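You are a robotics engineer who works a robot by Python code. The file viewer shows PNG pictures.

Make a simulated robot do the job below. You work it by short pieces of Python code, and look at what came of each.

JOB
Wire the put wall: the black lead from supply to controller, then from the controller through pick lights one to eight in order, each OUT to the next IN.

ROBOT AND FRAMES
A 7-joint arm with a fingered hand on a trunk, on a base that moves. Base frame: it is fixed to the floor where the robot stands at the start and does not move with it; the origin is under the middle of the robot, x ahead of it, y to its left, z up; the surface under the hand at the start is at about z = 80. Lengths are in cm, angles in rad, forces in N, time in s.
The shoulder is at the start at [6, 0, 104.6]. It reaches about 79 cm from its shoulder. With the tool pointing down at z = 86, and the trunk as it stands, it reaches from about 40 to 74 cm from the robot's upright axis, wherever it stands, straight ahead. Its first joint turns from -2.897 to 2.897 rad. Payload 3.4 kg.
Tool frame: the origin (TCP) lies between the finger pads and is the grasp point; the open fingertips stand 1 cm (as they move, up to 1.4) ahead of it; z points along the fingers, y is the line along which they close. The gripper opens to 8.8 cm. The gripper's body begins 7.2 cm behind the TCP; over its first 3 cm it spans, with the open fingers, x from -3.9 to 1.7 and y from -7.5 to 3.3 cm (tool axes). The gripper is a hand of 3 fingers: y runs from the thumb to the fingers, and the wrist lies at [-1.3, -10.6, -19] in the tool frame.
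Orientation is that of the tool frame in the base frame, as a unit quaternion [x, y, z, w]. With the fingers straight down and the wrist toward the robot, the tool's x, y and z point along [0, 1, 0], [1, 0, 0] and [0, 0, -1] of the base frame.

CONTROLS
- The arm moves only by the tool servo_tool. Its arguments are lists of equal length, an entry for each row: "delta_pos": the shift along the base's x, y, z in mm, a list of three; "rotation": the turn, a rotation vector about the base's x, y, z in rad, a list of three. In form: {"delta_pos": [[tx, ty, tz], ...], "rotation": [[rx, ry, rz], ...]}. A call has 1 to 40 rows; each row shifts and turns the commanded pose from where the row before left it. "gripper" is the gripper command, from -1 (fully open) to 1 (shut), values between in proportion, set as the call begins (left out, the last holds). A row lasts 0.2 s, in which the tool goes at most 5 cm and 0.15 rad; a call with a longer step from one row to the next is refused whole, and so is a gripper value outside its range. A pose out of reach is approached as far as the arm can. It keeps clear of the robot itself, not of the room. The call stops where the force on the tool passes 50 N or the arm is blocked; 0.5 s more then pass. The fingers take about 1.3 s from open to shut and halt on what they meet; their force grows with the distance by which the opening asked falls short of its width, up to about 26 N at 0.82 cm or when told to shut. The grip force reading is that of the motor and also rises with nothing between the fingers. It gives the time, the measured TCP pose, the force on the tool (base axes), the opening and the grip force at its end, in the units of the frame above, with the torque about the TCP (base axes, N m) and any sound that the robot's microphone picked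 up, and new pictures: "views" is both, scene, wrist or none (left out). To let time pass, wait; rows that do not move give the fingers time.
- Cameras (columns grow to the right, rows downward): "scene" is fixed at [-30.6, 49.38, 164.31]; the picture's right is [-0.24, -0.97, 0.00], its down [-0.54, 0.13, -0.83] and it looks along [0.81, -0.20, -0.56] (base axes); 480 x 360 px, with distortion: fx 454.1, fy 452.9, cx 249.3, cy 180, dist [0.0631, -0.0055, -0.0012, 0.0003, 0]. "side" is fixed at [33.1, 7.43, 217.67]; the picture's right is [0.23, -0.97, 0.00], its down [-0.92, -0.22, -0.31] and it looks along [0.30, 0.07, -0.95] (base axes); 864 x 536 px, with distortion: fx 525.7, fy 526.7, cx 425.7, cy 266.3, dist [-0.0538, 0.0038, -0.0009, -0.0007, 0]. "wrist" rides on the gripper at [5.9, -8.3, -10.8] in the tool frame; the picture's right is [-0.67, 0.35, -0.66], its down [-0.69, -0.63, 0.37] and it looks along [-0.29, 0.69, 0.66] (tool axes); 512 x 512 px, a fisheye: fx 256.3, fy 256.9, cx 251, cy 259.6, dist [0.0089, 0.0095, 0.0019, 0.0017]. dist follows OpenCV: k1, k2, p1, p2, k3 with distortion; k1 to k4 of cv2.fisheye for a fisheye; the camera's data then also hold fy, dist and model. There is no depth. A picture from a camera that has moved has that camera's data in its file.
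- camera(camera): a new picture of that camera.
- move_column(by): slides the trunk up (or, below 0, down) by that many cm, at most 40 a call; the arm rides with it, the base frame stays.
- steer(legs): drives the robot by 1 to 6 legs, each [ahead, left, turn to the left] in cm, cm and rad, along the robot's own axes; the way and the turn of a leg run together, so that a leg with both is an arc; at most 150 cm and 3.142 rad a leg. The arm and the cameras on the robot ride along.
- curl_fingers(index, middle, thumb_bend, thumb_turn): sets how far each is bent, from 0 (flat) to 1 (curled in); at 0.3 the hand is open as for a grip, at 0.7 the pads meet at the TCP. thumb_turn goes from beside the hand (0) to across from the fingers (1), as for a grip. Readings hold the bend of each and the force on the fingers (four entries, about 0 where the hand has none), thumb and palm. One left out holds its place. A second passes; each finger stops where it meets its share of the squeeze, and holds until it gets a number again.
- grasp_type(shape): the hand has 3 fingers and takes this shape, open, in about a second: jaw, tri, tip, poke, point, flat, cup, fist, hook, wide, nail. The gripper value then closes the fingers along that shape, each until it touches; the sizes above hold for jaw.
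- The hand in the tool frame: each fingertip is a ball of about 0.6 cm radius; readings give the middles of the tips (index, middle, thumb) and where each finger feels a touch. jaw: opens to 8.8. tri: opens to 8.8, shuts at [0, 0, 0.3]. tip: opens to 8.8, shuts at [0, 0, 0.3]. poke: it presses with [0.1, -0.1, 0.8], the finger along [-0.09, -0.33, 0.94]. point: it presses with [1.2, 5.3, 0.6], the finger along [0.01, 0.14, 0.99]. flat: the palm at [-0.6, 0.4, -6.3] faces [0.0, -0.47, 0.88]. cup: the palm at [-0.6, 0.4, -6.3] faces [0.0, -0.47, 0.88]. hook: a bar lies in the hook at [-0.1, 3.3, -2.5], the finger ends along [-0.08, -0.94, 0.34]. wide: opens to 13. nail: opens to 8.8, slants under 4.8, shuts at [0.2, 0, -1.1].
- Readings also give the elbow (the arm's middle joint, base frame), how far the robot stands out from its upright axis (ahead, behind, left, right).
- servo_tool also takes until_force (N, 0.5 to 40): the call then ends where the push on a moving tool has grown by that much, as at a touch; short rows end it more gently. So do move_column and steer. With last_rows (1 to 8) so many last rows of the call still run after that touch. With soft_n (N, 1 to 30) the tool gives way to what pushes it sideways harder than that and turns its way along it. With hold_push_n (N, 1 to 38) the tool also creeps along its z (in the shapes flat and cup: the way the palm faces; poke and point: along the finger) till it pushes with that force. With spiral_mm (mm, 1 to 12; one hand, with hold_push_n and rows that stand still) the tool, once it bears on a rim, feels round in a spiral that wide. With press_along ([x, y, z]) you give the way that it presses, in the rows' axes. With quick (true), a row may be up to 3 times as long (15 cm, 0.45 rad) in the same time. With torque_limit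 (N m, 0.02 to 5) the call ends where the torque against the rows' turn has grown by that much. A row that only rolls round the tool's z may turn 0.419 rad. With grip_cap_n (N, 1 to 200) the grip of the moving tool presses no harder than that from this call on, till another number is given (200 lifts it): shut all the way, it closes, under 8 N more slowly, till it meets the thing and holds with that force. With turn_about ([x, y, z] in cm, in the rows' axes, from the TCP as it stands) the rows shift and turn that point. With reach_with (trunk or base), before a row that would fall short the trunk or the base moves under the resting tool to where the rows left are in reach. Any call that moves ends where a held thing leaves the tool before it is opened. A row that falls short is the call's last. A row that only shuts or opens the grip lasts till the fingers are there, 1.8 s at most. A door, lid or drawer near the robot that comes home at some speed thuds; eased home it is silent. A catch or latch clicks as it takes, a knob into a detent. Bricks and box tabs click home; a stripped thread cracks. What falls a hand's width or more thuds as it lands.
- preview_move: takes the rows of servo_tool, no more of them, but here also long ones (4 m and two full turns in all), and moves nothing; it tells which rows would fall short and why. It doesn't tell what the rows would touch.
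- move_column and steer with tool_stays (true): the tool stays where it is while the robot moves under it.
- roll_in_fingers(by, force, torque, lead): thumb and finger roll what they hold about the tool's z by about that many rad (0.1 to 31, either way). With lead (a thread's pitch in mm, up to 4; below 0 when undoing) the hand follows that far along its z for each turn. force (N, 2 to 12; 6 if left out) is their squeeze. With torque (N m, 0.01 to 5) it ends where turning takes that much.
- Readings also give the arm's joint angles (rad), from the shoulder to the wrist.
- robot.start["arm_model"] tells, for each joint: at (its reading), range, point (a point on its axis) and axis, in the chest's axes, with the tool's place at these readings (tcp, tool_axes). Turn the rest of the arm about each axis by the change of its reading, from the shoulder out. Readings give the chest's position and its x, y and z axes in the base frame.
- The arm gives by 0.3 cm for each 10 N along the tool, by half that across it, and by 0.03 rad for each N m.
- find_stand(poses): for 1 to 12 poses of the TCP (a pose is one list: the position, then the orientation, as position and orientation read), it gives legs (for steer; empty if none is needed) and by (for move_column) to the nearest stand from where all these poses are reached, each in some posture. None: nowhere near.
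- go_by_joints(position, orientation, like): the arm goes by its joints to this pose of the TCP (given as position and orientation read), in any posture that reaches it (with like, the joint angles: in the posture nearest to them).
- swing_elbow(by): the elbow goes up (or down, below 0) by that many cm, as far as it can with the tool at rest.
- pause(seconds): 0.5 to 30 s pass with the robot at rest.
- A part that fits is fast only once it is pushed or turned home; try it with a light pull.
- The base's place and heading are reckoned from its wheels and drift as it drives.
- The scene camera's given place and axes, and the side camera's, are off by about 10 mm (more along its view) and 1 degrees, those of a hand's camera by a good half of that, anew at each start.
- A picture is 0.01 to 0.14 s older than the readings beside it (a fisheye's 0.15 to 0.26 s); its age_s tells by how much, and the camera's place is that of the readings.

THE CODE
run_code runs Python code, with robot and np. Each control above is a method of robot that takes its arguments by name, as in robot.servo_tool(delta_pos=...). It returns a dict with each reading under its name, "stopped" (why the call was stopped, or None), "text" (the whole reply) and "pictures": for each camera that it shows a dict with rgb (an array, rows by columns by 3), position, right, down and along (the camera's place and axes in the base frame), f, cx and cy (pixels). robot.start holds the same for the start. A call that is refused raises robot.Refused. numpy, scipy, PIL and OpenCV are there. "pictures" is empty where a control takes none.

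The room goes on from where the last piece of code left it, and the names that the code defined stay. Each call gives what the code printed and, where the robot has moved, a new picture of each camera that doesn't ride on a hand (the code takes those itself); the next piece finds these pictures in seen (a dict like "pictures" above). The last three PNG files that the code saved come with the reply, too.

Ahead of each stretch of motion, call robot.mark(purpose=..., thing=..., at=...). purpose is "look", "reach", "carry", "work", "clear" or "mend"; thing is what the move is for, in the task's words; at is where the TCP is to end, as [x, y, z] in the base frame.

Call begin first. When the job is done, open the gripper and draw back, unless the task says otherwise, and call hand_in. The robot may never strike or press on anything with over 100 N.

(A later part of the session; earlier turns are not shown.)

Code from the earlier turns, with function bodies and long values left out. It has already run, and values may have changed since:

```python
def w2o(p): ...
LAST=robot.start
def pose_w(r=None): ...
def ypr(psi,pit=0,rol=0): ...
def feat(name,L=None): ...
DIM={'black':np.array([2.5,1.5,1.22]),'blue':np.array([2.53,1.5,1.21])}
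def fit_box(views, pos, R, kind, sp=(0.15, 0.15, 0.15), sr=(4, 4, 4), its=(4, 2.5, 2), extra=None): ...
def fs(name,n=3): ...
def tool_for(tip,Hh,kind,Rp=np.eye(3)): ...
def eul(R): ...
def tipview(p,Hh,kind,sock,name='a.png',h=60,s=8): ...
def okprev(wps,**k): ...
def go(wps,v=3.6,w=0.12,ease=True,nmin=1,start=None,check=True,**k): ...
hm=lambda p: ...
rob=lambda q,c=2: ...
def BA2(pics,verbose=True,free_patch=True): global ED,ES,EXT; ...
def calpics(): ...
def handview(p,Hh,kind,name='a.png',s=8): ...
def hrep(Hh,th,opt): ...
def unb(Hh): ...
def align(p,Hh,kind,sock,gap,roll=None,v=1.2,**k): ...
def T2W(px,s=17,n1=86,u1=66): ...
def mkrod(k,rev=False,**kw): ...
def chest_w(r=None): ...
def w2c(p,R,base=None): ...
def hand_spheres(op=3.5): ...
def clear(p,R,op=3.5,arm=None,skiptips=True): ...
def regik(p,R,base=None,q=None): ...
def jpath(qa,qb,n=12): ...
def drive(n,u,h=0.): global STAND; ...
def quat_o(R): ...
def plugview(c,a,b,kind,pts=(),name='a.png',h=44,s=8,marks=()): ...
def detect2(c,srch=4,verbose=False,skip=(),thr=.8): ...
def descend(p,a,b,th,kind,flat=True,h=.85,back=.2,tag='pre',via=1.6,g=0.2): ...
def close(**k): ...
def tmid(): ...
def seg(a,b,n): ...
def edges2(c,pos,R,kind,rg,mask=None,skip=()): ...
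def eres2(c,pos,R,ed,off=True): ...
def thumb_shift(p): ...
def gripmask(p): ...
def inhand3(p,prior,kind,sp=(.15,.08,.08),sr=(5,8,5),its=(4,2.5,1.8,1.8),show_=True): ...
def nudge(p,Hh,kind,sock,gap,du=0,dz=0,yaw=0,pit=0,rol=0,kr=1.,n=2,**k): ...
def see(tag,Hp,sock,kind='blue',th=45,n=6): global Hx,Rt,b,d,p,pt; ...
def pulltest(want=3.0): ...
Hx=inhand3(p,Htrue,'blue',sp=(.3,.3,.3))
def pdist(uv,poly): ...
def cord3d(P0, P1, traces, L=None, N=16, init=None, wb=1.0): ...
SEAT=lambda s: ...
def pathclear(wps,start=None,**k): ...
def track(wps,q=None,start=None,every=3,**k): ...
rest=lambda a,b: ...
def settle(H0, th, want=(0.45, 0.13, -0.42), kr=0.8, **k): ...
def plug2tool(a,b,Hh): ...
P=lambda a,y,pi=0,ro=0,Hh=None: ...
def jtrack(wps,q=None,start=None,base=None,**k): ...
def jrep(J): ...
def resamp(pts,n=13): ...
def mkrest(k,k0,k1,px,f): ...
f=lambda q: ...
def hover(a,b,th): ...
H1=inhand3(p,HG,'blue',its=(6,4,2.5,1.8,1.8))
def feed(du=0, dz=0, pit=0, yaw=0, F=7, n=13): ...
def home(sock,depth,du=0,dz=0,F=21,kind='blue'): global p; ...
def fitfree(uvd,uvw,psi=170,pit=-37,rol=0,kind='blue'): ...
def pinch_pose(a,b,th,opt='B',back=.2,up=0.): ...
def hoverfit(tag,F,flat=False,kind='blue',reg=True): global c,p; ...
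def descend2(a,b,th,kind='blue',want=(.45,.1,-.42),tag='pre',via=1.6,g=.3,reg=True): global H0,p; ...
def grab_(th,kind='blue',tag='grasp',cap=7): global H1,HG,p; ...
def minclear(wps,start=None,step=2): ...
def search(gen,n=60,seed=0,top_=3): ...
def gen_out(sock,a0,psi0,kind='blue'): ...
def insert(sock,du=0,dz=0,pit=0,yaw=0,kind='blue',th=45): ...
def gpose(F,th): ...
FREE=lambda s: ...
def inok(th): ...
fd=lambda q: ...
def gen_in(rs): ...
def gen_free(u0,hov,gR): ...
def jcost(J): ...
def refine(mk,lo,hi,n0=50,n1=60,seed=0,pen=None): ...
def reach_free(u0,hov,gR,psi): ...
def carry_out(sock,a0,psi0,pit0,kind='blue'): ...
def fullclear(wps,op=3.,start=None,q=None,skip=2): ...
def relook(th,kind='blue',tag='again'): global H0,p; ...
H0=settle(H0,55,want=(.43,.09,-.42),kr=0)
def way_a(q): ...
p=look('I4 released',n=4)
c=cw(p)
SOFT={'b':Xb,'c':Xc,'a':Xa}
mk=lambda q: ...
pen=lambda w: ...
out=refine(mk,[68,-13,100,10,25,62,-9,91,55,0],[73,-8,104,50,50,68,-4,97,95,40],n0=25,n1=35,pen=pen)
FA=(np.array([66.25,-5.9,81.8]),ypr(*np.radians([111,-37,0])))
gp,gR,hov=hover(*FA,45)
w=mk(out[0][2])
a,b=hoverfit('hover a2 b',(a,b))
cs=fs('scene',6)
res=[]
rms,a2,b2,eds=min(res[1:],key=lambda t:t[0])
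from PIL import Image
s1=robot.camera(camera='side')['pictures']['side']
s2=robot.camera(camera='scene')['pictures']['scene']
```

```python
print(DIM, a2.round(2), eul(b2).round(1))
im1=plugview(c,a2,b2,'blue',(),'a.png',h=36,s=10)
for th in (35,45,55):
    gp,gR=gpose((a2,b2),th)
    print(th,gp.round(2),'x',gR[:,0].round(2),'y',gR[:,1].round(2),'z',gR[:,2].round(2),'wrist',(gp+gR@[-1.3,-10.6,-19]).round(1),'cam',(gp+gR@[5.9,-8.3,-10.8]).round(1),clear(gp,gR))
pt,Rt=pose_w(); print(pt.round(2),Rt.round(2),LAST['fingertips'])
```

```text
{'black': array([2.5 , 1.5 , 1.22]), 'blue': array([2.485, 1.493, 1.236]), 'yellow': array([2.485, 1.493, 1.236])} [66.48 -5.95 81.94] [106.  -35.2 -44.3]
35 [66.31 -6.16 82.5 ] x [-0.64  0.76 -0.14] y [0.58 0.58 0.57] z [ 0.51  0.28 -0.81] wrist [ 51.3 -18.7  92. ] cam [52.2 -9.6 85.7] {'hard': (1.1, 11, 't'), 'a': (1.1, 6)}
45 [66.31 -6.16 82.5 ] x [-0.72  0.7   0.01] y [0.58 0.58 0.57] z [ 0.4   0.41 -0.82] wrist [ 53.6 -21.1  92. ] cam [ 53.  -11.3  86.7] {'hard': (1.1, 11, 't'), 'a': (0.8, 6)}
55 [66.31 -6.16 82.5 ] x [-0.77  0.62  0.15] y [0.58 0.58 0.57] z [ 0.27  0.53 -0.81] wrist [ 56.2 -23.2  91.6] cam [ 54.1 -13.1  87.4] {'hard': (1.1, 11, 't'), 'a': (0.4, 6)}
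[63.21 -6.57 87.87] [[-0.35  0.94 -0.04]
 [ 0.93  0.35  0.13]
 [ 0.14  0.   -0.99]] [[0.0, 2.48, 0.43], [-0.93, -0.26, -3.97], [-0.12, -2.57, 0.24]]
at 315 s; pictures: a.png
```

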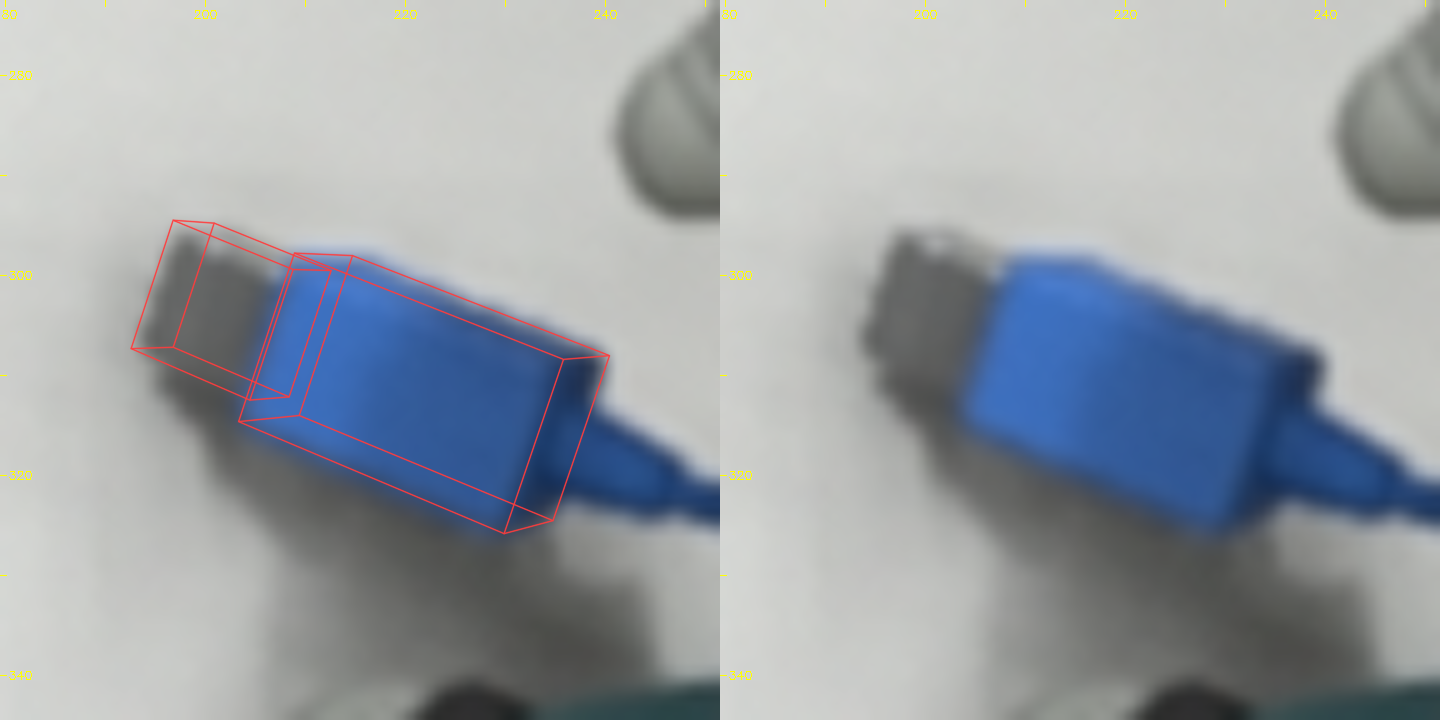

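```python
for th in (35,40,45,50):
    gp,gR=gpose((a2,b2),th); hov=gp+gR@[1.2,-2.4,-4.2]+[0,0,.6]
    w=[(hov,gR),(gp,None)]
    J=jtrack(w); print(th,hov.round(1)); jrep(J); print('  ',fullclear(w,3.5),okprev(w))
print(pose_w()[0], SOFT['a'][::8].round(1))
```

```text
35 [62.  -7.8 85. ]
n 10 len 1.78 vmax 0.18 lim 0.59 err 0.01 q [ 1.51  1.47  1.12  1.72  0.27  0.46 -2.13] elbow z min 1.0
10 rows: every row is in reach
fingertips at the last pose, as now bent (base frame): [[67.8, 10.2, 83.6], [65.2, 6.1, 85.7], [65.5, 6.6, 80.8]]
   {'hard': ((1.1, 11, 't'), 10), 'a': ((1.1, 6), 10)} True
40 [62.2 -8.2 85.1]
n 10 len 1.66 vmax 0.17 lim 0.63 err 0.01 q [ 1.45  1.43  1.08  1.64  0.31  0.58 -2.07] elbow z min 2.0
10 rows: every row is in reach
fingertips at the last pose, as now bent (base frame): [[67.7, 10.2, 83.6], [65.5, 5.9, 85.6], [65.5, 6.6, 80.7]]
   {'hard': ((1.1, 11, 't'), 10), 'a': ((0.9, 6), 10)} True
45 [62.4 -8.5 85.2]
n 10 len 1.56 vmax 0.16 lim 0.65 err 0.01 q [ 1.39  1.41  1.04  1.55  0.33  0.69 -2.  ] elbow z min 3.0
10 rows: every row is in reach
fingertips at the last pose, as now bent (base frame): [[67.7, 10.2, 83.6], [65.8, 5.8, 85.6], [65.5, 6.6, 80.7]]
   {'hard': ((1.1, 11, 't'), 10), 'a': ((0.8, 6), 10)} True
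50 [62.6 -8.8 85.3]
n 10 len 1.51 vmax 0.14 lim 0.66 err 0.01 q [ 1.32  1.4   1.    1.45  0.34  0.81 -1.94] elbow z min 3.0
10 rows: every row is in reach
fingertips at the last pose, as now bent (base frame): [[67.7, 10.2, 83.6], [66.1, 5.6, 85.5], [65.5, 6.6, 80.7]]
   {'hard': ((1.1, 11, 't'), 10), 'a': ((0.6, 6), 10)} True
[63.208 -6.575 87.87 ] [[ 78.1 -15.7 100.3]
 [ 74.8 -15.9  99.6]
 [ 72.1 -16.6  97.4]
 [ 69.9 -17.4  94.8]
 [ 68.3 -17.2  91.7]
 [ 67.5 -15.4  88.8]
 [ 67.4 -12.6  86.6]
 [ 67.3  -9.6  84.8]
 [ 66.6  -6.9  82.7]]
at 315 s; pictures: scene, side
```

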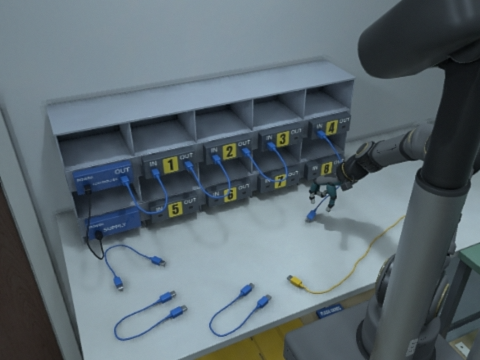

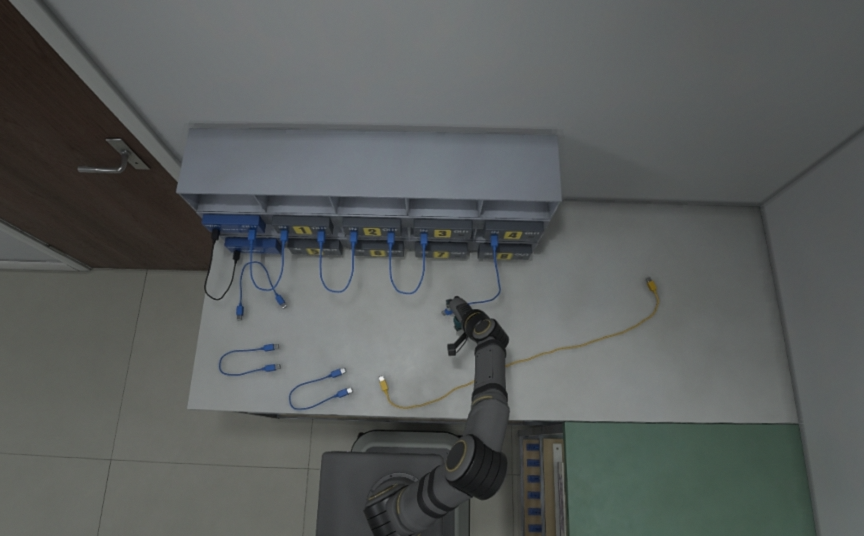

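```python
th=45
gp,gR=gpose((a2,b2),th); hov=gp+gR@[1.2,-1.6,-3.8]+[0,0,.3]
print(hov, fullclear([(hov,gR)],4.))
robot.mark(purpose='reach',thing='free plug of the lead in light four IN',at=[float(v) for v in w2o(gp)])
go([(hov,gR)],v=2.0,gripper=0.1)
a,b=hoverfit('a2 hover2',(a2,b2))
```

```text
[63.024 -7.824 85.012] {'hard': ((3.5, 11, 't'), 9)}
t 317.2 stop None W [62.92 -7.66 84.93] F [ 0.7 -0.5  0.5] open 3.76 0.1 q [ 1.5   1.31  1.05  1.66  0.35  0.73 -2.  ] chest 104.3
    {"joints allow a turn about the tool's z of": [6.283, -2.094]}
   err [-0.1   0.16 -0.08] [-0.16  0.17  0.14]
stand 4 [0.203 0.109 0.861] change [ 0.    -0.01  -0.061] sd [0.001 0.036 0.087] cost 55.9
   a2 hover2 [ 0.095  0.069 -0.097 -0.005  0.003 -0.003] {'L3': 0.2, 'i3': 0.2, 'o3': 0.4, 'i4': 0.3, 'L5': 0.0, 'i5': 0.3, 'o5': 0.1, 'I5': 0.3, 'O5': 0.1, 'L6': 0.1, 'i6': 0.3, 'o6': 0.1, 'I6': 0.3, 'O6': 0.3, 'L8': 0.1, 'i8': 0.4, 'O8': 0.1, 'pS': 0.2}
[66.53 -5.99 81.88] [105.7 -36.4 -45.3] [-0.01  0.02 -0.08 -0.8   1.    0.65] [0.04 0.06 0.1  2.45 2.4  1.48] 0.52 43
at 317 s; pictures: scene, side, a.png
```

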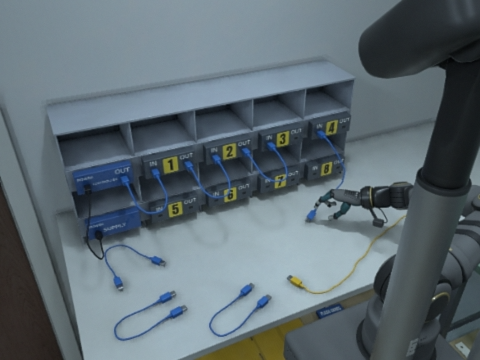

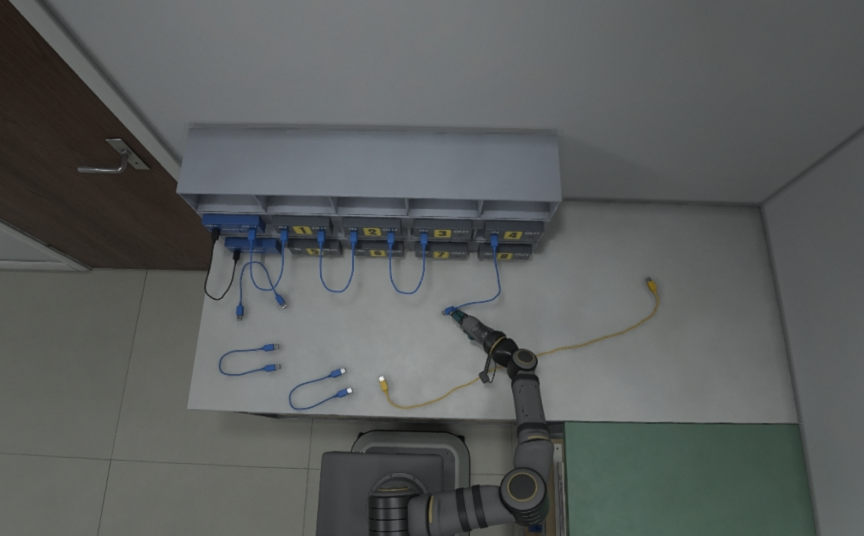

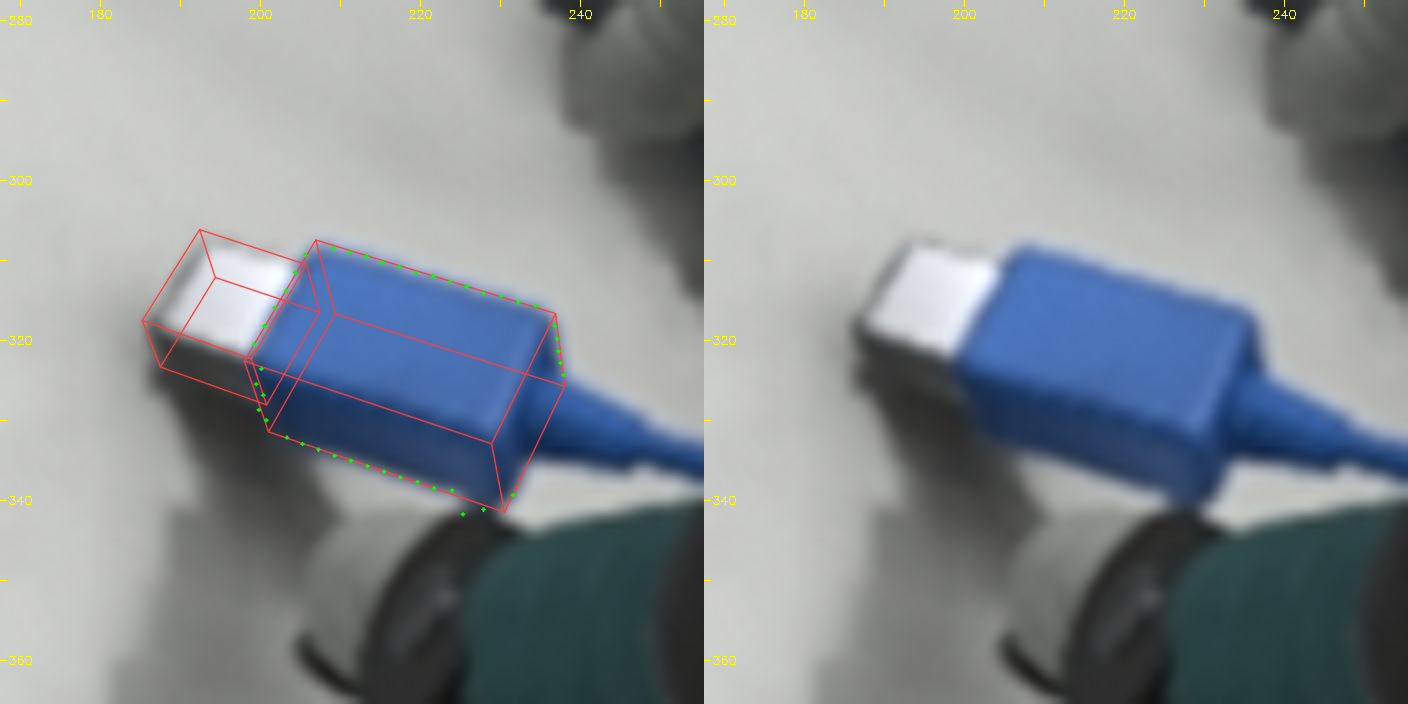

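```python
descend2(a,b,th,'blue',want=(.45,.08,-.43),g=.3,reg=True,tag='a2 pre')
print(inok(th))
```

```text
clear {'hard': (1.1, 11, 't'), 'a': (0.7, 6)}
t 318.7 stop None W [66.19 -6.17 82.54] F [-0.1  0.2 -0.2] open 2.94 0.0 q [ 1.39  1.4   1.04  1.56  0.34  0.69 -2.04] chest 104.3
    {"joints allow a turn about the tool's z of": [6.283, -1.92]}
   err [-0.14  0.03  0.1 ] [ 0.16 -0.08 -0.12]
stand 4 [0.202 0.083 0.874] change [-0.    -0.025  0.013] sd [0.001 0.036 0.083] cost 62.1
   a2 pre [ 0.096  0.02  -0.022  0.004  0.     0.001] {'i1': 1.5, 'i2': 0.2, 'o2': 0.1, 'L3': 0.1, 'i3': 0.2, 'o3': 0.4, 'O3': 0.2, 'L5': 0.1, 'i5': 0.1, 'o5': 0.2, 'I5': 0.1, 'O5': 0.2, 'L6': 0.1, 'i6': 0.3, 'o6': 0.1, 'I6': 0.4, 'O6': 0.2, 'I8': 0.3}
in hand: change [ 0.01 -0.08  0.03] [6.  0.7 0.8] sd [0.02 0.04 0.05] [0.7 0.8 0.7] {'ft': 10, 'nt': 12, 'nb': 2, 'Ft': 9, 'Fn': 5, 'Rf': 4, 'Rt': 6, 'Nf': 5, 'Nn': 6, 'NF': 2} rms 0.41 thumb (array([-4.5, 10. ]), 0.9353841543197632)
  plug in hand: centre [ 0.47  0.1  -0.53] ypr [ 1.1 -0.8  6.2]
[[-0.03, 2.13, 0.36], [-0.93, -0.26, -3.97], [0.09, -2.29, 0.2]] [0.0, 0.0, 0.1, 0.1, 0.0, 0.1]
False
at 319 s; pictures: scene, side, a.png
```

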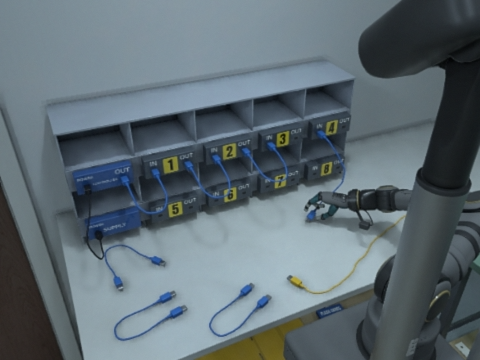

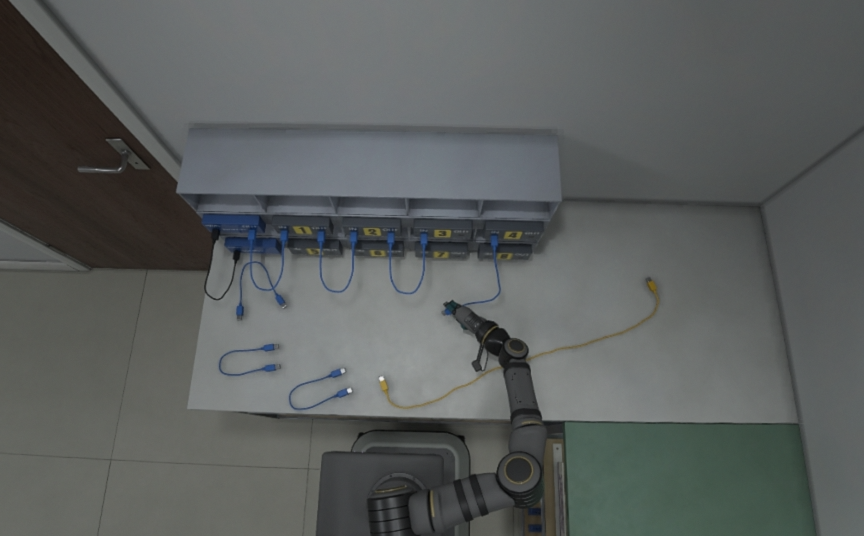

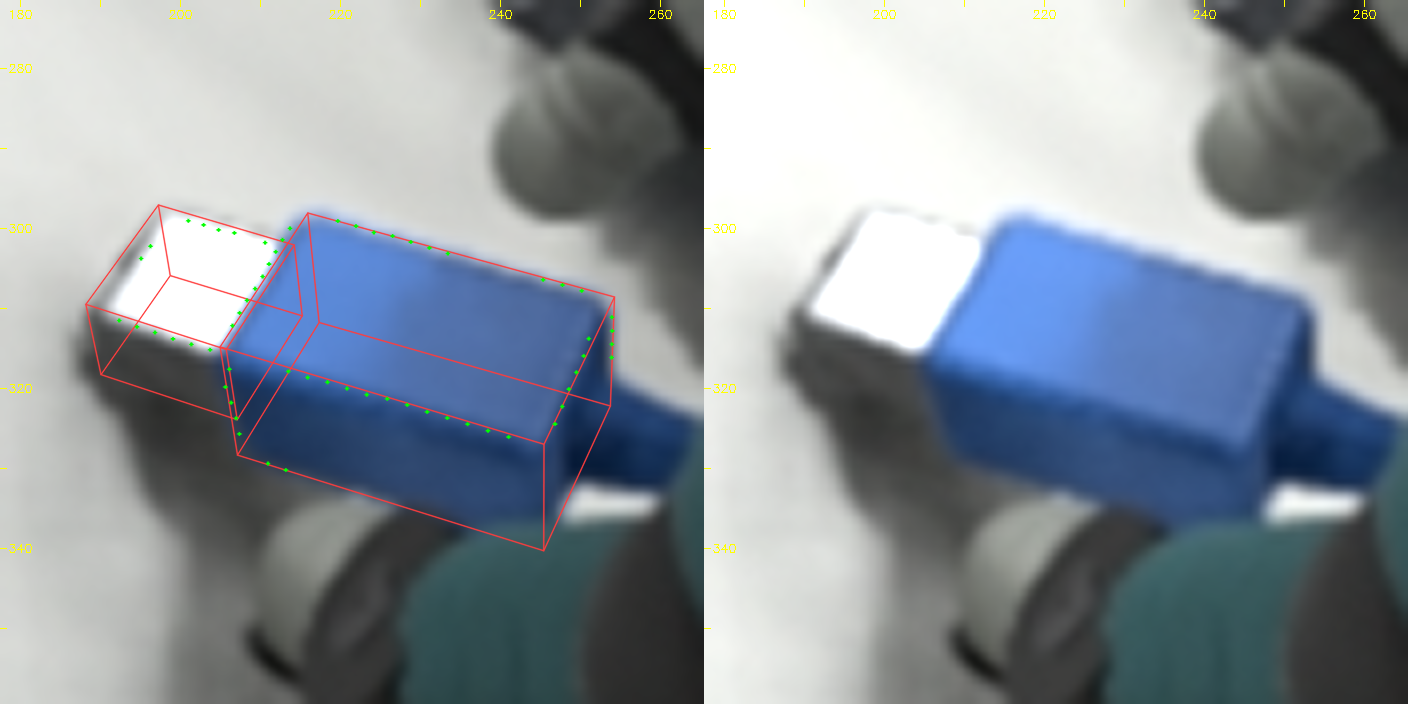

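```python
H0=settle(H0,th,(.45,.1,-.45),.75)
relook(th)
print(inok(th))
if inok(th): grab_(th,'blue',cap=6)
```

```text
settle [ 0.09  0.02 -0.04] [-2.   3.4 -2.7]
t 319.5 stop None W [66.55 -6.24 82.6 ] F [-0.7  0.  -0.3] open 2.94 0.0 q [ 1.38  1.35  1.03  1.6   0.35  0.62 -1.98] chest 104.3
    {"joints allow a turn about the tool's z of": [6.283, -1.92]}
in hand: change [ 0.03 -0.03  0.04] [ 1.6 -1.2  0.8] sd [0.02 0.03 0.05] [0.7 0.9 0.7] {'ft': 8, 'nt': 12, 'nb': 3, 'Ft': 9, 'Fn': 4, 'Rf': 4, 'Rt': 6, 'Nf': 4, 'Nn': 6, 'NF': 1} rms 0.3 thumb (array([-4.5, 10. ]), 0.8889317512512207)
  plug in hand: centre [ 0.48  0.07 -0.41] ypr [1.  1.  3.2]
[0.0, 0.0, 0.1, 0.0, 0.1, 0.0] None
True
t 321.1 stop None W [66.55 -6.26 82.61] F [ 0.7 -0.4 -0.1] open 1.37 5.7 q [ 1.38  1.35  1.03  1.6   0.35  0.62 -1.98] chest 104.3
    {'mean force': [0.06, 0.13, 0.08], 'touch': [[0.04, 0.58, 0.3], None, [-0.01, -0.98, 0.21]], "joints allow a turn about the tool's z of": [6.283, -1.92]}
tips [[0.03, 0.99, 0.28], [-0.8, -0.31, -4.5], [0.02, -1.45, 0.13]] forces [5.3, 0.1, 0.0, 0.0, 5.3, 0.0]
in hand: change [-0.01  0.01  0.06] [ 0.1  2.5 -1.5] sd [0.02 0.03 0.04] [0.9 1.  0.9] {'ft': 8, 'nt': 6, 'nb': 2, 'Ft': 8, 'Fn': 4, 'Rf': 4, 'Rt': 4, 'Nf': 4, 'Nn': 6, 'NF': 3} rms 0.42 thumb (array([-2.,  3.]), 0.9780946969985962)
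  plug in hand: centre [ 0.48  0.12 -0.35] ypr [-0.4 -1.6  3.3]
at 321 s; pictures: scene, side, a.png, b.png
```

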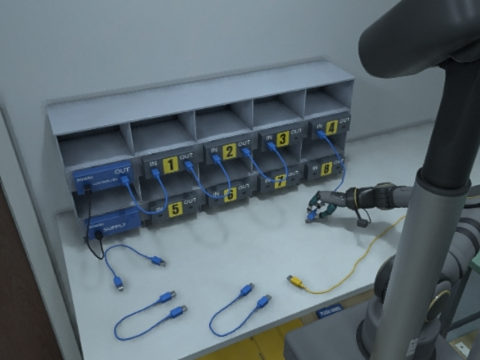

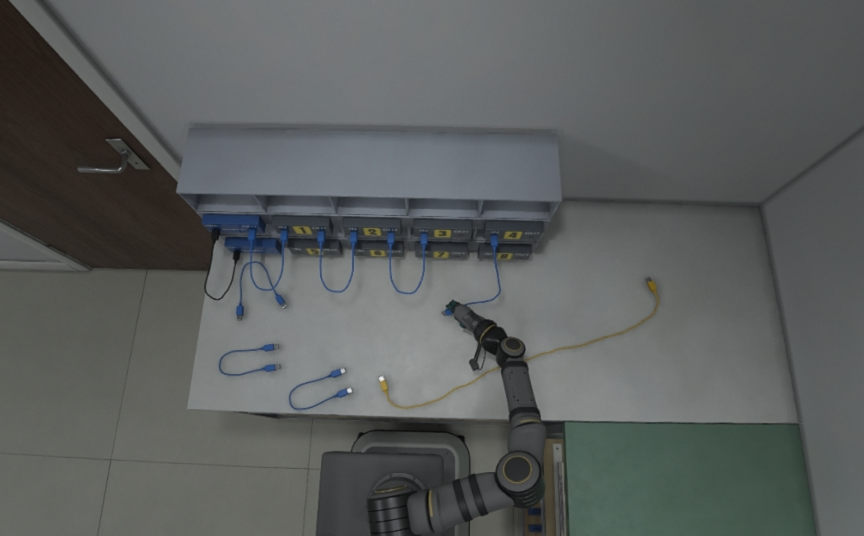

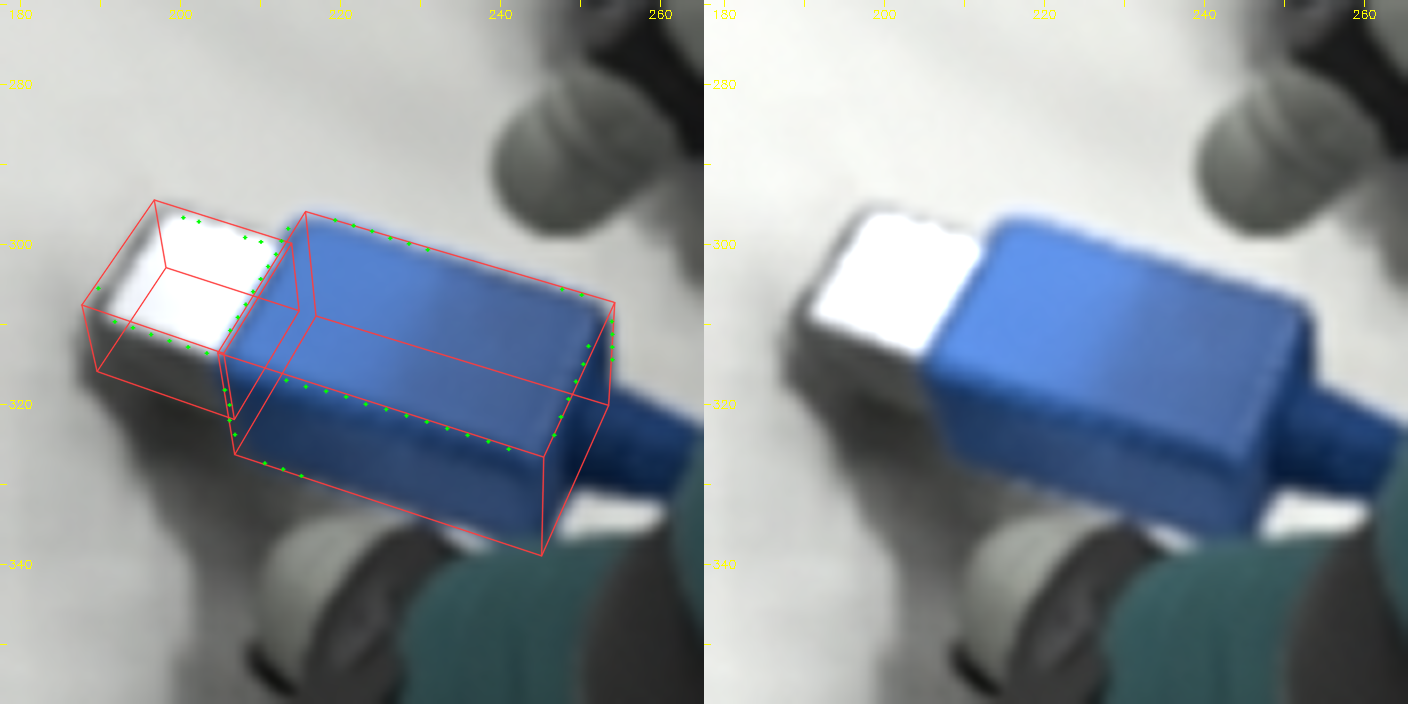

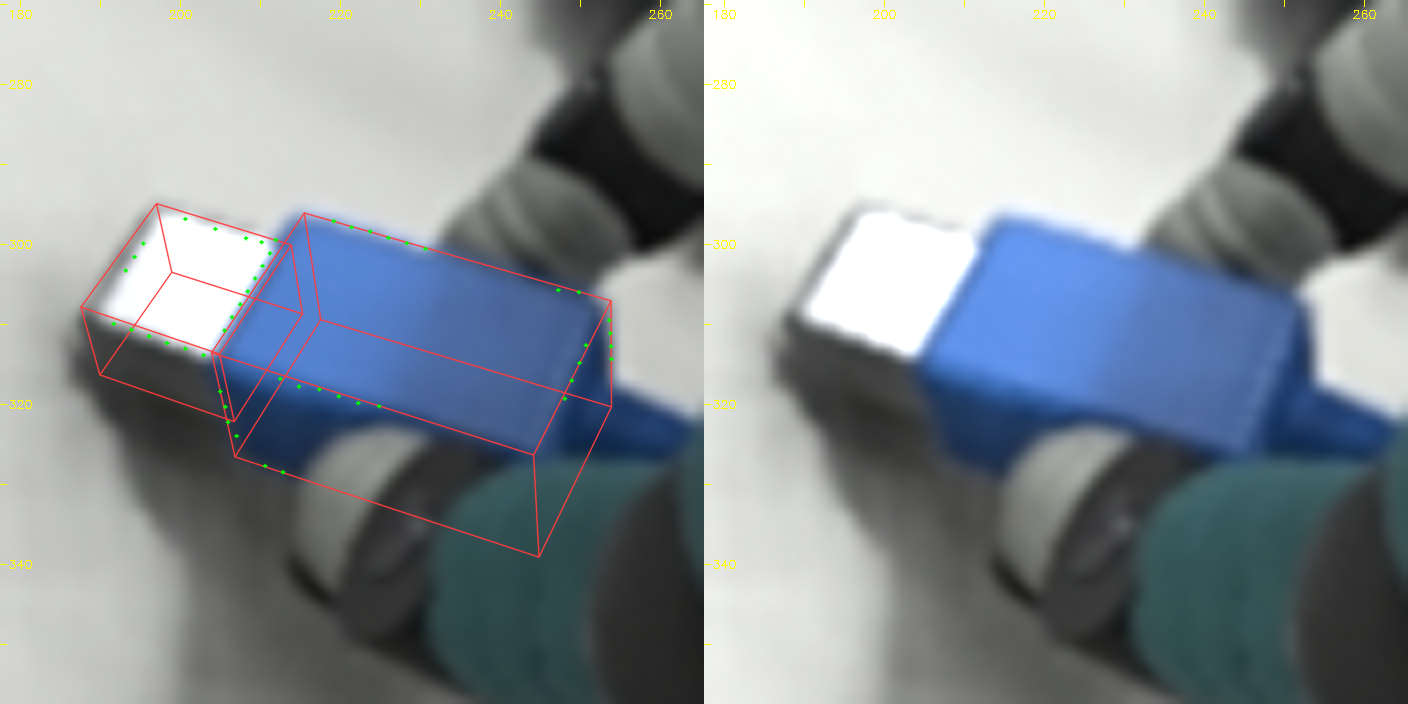

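```python
pt,Rt=pose_w(); a0=pt+Rt@H1[0]; e0=eul(Rt@H1[1]); print(a0,e0)
S=feat('O3'); SOFT.pop('a',None)
mk=lambda q:[P(a0+[.3,.6,3.2],e0[0]-14,e0[1]+4,e0[2]*.8),P([q[0],S[1]+q[1],q[2]],q[3],q[4],q[10]),P([q[5],S[1]+q[6],q[7]],q[8],q[9],q[10]*.3),P([74,S[1],100.3+.15*(q[7]-100.3)],0),tool_for(S-[1.2,0,0],H1,'blue')]
out=refine(mk,[62,-4,87,e0[0]*.45,-32,66.5,-2.5,93,12,-12,-25],[67,2,97,e0[0]*.65,-3,70.5,.5,102,45,3,-5])
wps=out[0][1]; print(fullclear(wps,1.5),okprev(wps))
```

```text
[66.638 -6.052 82.05 ] [103.891 -38.103 -39.024]
5.1 [ 66.  -4.  92.  65. -23.  70.  -2. 100.  36. -11. -16.]
n 22 len 3.52 vmax 0.18 lim 0.54 err 0.01 q [ 0.88  0.86  1.19  1.64  1.19 -1.18 -0.39] elbow z min 4.0
    {'hard': 2.5}
5.12 [ 66.  -4.  92.  68. -23.  70.  -2. 100.  35. -11. -19.]
n 22 len 3.53 vmax 0.18 lim 0.54 err 0.01 q [ 0.89  0.88  1.21  1.64  1.17 -1.2  -0.4 ] elbow z min 4.0
    {'hard': 2.4}
22 rows: every row is in reach
fingertips at the last pose, as now bent (base frame): [[77.0, 7.7, 100.4], [72.7, 8.3, 103.0], [76.4, 10.2, 100.3]]
{'hard': ((3.0, 11, 't'), 2)} True
at 321 s; pictures: scene, side
```

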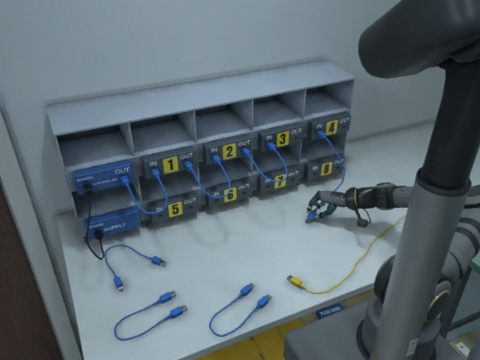

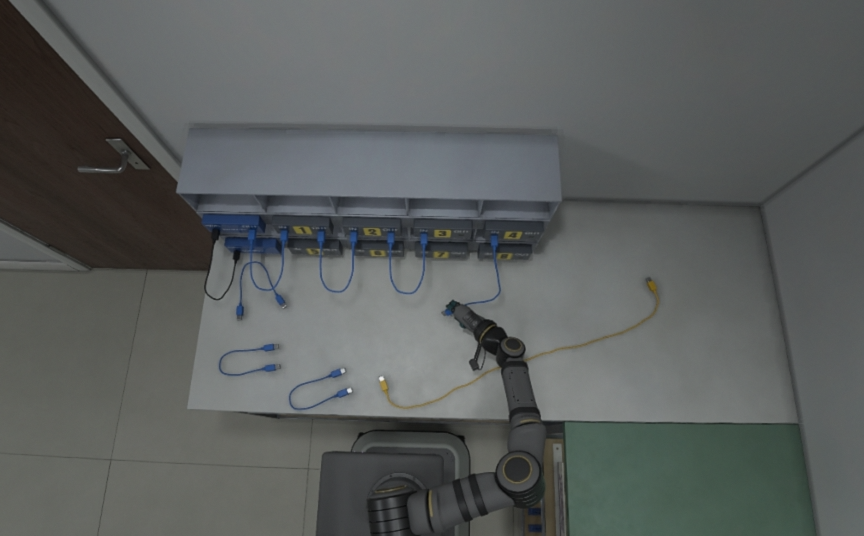

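```python
out=refine(mk,[62,-1.5,87,e0[0]*.45,-32,66.5,-1.2,93,12,-12,-25],[67,2,97,e0[0]*.65,-3,70.5,.5,102,45,3,-5])
wps=out[0][1]; print(fullclear(wps,1.5))
robot.mark(purpose='carry',thing='lead from light four IN to light three OUT',at=[float(v) for v in w2o(wps[-1][0])])
go(wps,v=2.2,grip_cap_n=12.5)
see('O3 front',H1,'O3','blue',th)
```

```text
5.12 [ 67.   1.  93.  68. -27.  70.  -1.  99.  37. -12. -15.]
n 23 len 3.55 vmax 0.18 lim 0.52 err 0.01 q [ 0.87  0.84  1.16  1.64  1.21 -1.16 -0.38] elbow z min 4.0
    {'hard': 2.4}
5.16 [ 67.   1.  94.  68. -27.  70.  -1.  99.  31. -12. -16.]
n 22 len 3.5 vmax 0.14 lim 0.49 err 0.01 q [ 0.9   0.91  1.23  1.64  1.15 -1.22 -0.41] elbow z min 4.0
    {'hard': 2.4}
{'hard': ((2.9, 11, 't'), 2)}
t 326.2 stop None W [ 76.49  -7.71 100.54] F [-0.2 -0.1 -0.7] open 1.09 12.6 q [ 0.87  0.84  1.16  1.65  1.21 -1.16 -0.38] chest 104.24
    {'touch': [[0.05, 0.63, 0.3], None, [0.01, -1.01, 0.18]], "joints allow a turn about the tool's z of": [4.712, -1.92]}
   err [-0.06  0.07 -0.08] [-0.09 -0.02  0.19]
stand 4 [0.202 0.115 0.897] change [0.    0.032 0.023] sd [0.001 0.036 0.082] cost 67.7
   O3 front [-0.128 -0.046 -0.004 -0.002 -0.002 -0.002] {'L3': 0.3, 'i3': 0.4, 'o3': 0.3, 'O3': 0.4, 'i4': 0.3, 'o4': 0.3, 'O4': 0.5, 'L7': 0.2, 'i7': 0.3, 'o7': 0.1, 'O7': 0.5}
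in hand: change [ 0.02 -0.    0.05] [-4.  -3.1  3.2] sd [0.03 0.04 0.05] [1.3 1.  0.9] {'ft': 8, 'nt': 5, 'nb': 0, 'Ft': 9, 'Fn': 4, 'Rf': 2, 'Rt': 5, 'Nf': 0, 'Nn': 6, 'NF': 5} rms 0.31 thumb (array([-1.5 ,  1.75]), 0.9805446863174438)
  plug in hand: centre [ 0.51  0.1  -0.36] ypr [ 2.7  1.6 -0.8]
tip - socket [-1.48  0.33 -0.03] plug ypr [ 3.4  3.1 -4.2] | tool seen - read [-0.21  0.15 -0.08]
[[-0.02, 0.92, 0.29], [-0.71, -0.29, -4.86], [0.03, -1.39, 0.21]] [10.7, 0.0, 0.0, 0.0, 10.7, 0.0]
at 326 s; pictures: scene, side, a.png
```

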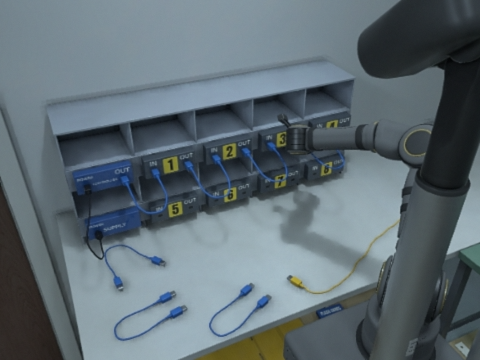

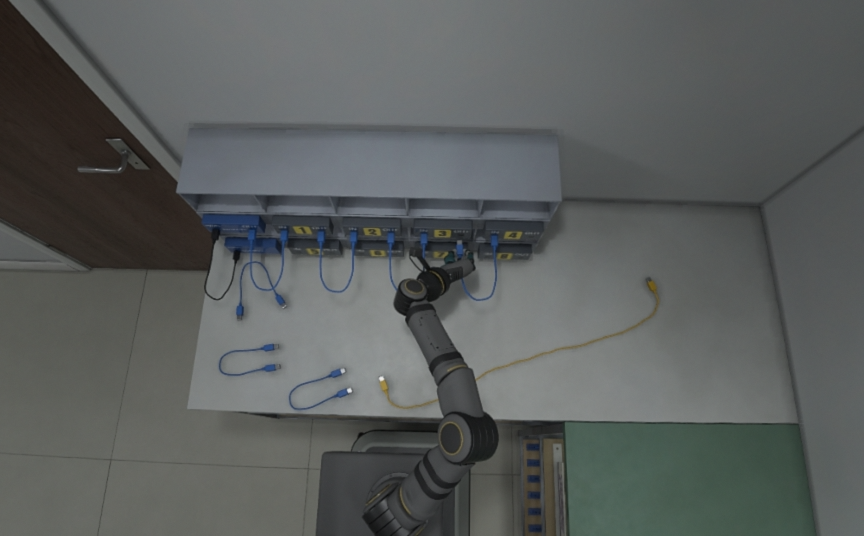

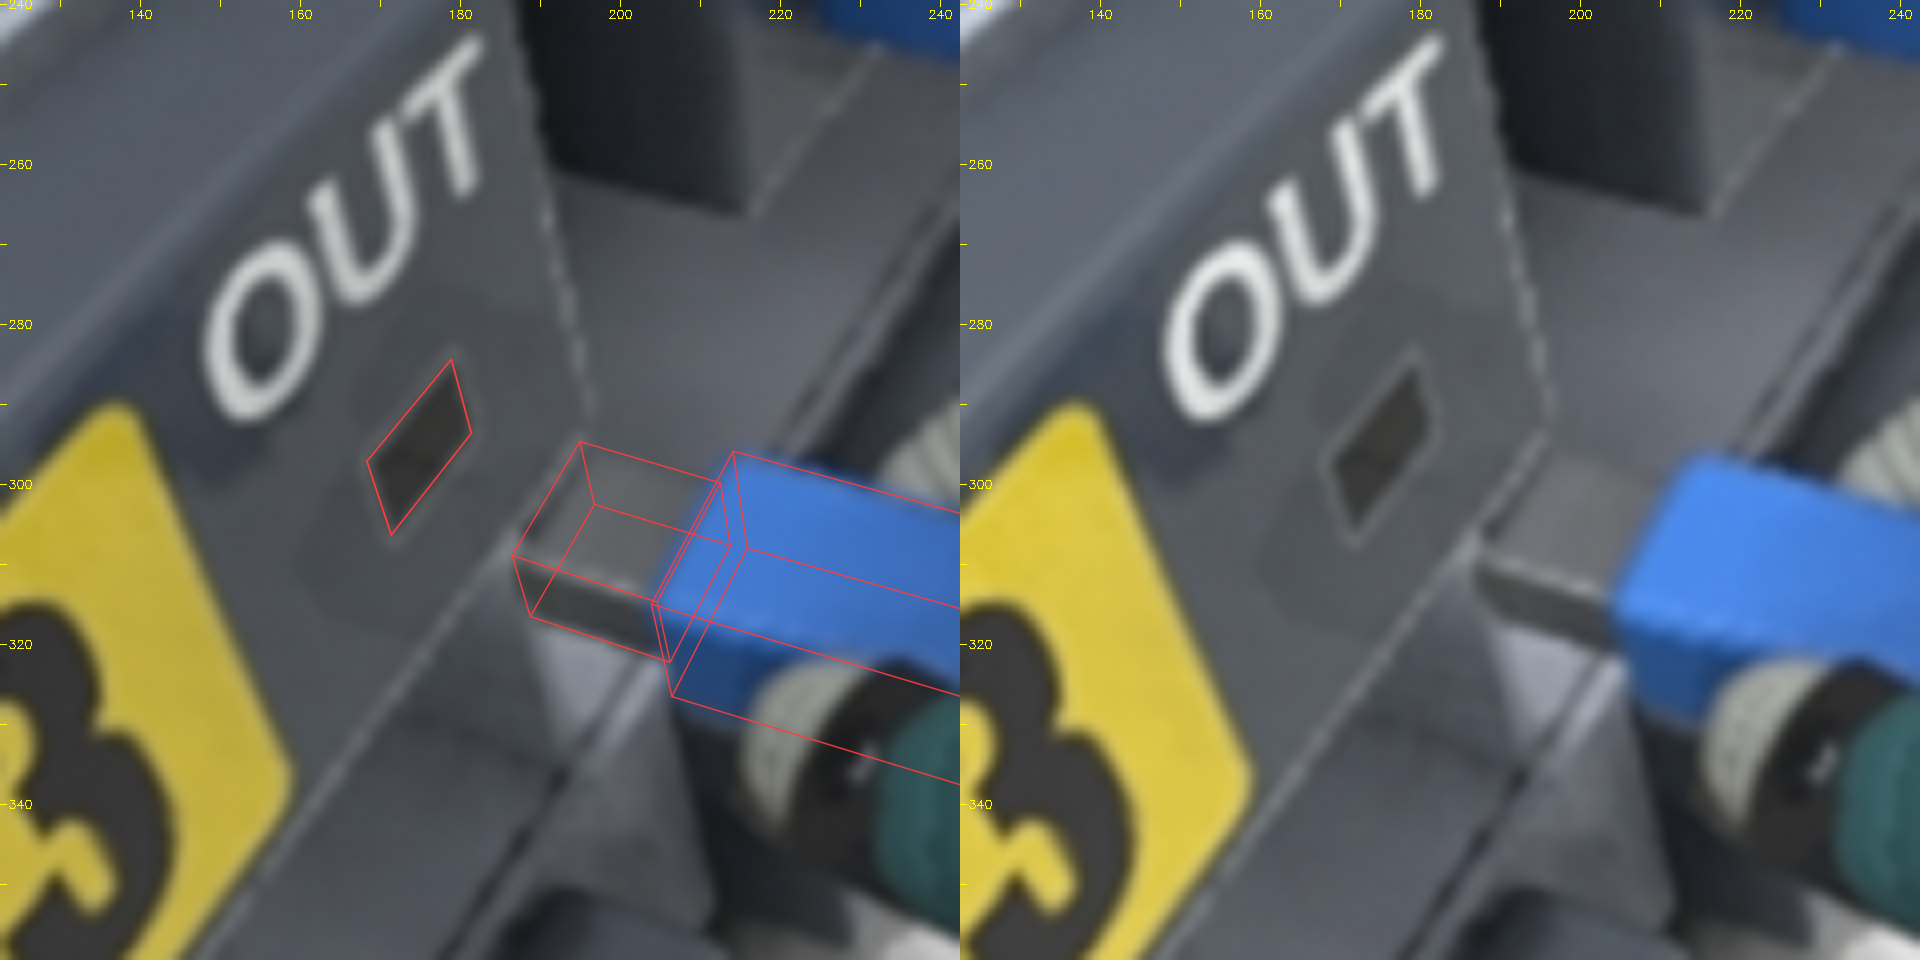

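```python
Hp=Hx
nudge(p,Hx,'blue','O3',.3,du=-.06,dz=-.06,yaw=-1,n=3,kr=.9)
see('O3 near',Hx,'O3','blue',th)
_=tipview(p,Hp,'blue','O3',name=None)
```

```text
nudge [ 1.19 -0.2   0.11] [ 3.7  2.9 -3.9]
t 327.3 stop None W [ 77.72  -7.88 100.74] F [0.3 0.4 0.5] open 1.09 12.5 q [ 0.79  0.89  1.15  1.49  1.31 -1.22 -0.47] chest 104.24
    {'touch': [[-0.05, 0.67, 0.3], None, [0.01, -0.99, 0.2]], "joints allow a turn about the tool's z of": [1.396, -3.84]}
stand 4 [0.201 0.156 0.978] change [-0.001  0.041  0.081] sd [0.001 0.036 0.082] cost 70.8
   O3 near [-0.127  0.059 -0.01  -0.004 -0.002  0.005] {'L3': 0.4, 'i3': 0.3, 'o3': 0.2, 'i4': 0.3, 'o4': 0.3, 'O4': 0.6, 'L7': 0.2, 'o7': 0.2}
in hand: change [-0.01  0.01  0.08] [-1.1  1.3 -0.7] sd [0.02 0.03 0.04] [1.  1.  0.8] {'ft': 8, 'nt': 7, 'nb': 1, 'Ft': 9, 'Fn': 5, 'Rf': 4, 'Rt': 4, 'Nf': 5, 'Nn': 6, 'NF': 1} rms 0.28 thumb (array([-1.5 ,  1.75]), 0.9804763793945312)
  plug in hand: centre [ 0.48  0.12 -0.33] ypr [ 2.   0.4 -1.8]
tip - socket [-0.29 -0.08 -0.1 ] plug ypr [-0.9 -0.7 -1.9] | tool seen - read [-0.2   0.03 -0.2 ]
[[-0.02, 0.92, 0.29], [-0.71, -0.29, -4.86], [0.03, -1.39, 0.21]] [10.7, 0.0, 0.0, 0.1, 10.7, 0.1]
tip - socket [-0.26 -0.06 -0.08] plug ypr [-0.1  0.6 -0.8] | tool seen - read [-0.2   0.03 -0.2 ]
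at 327 s; pictures: scene, side, a.png
```

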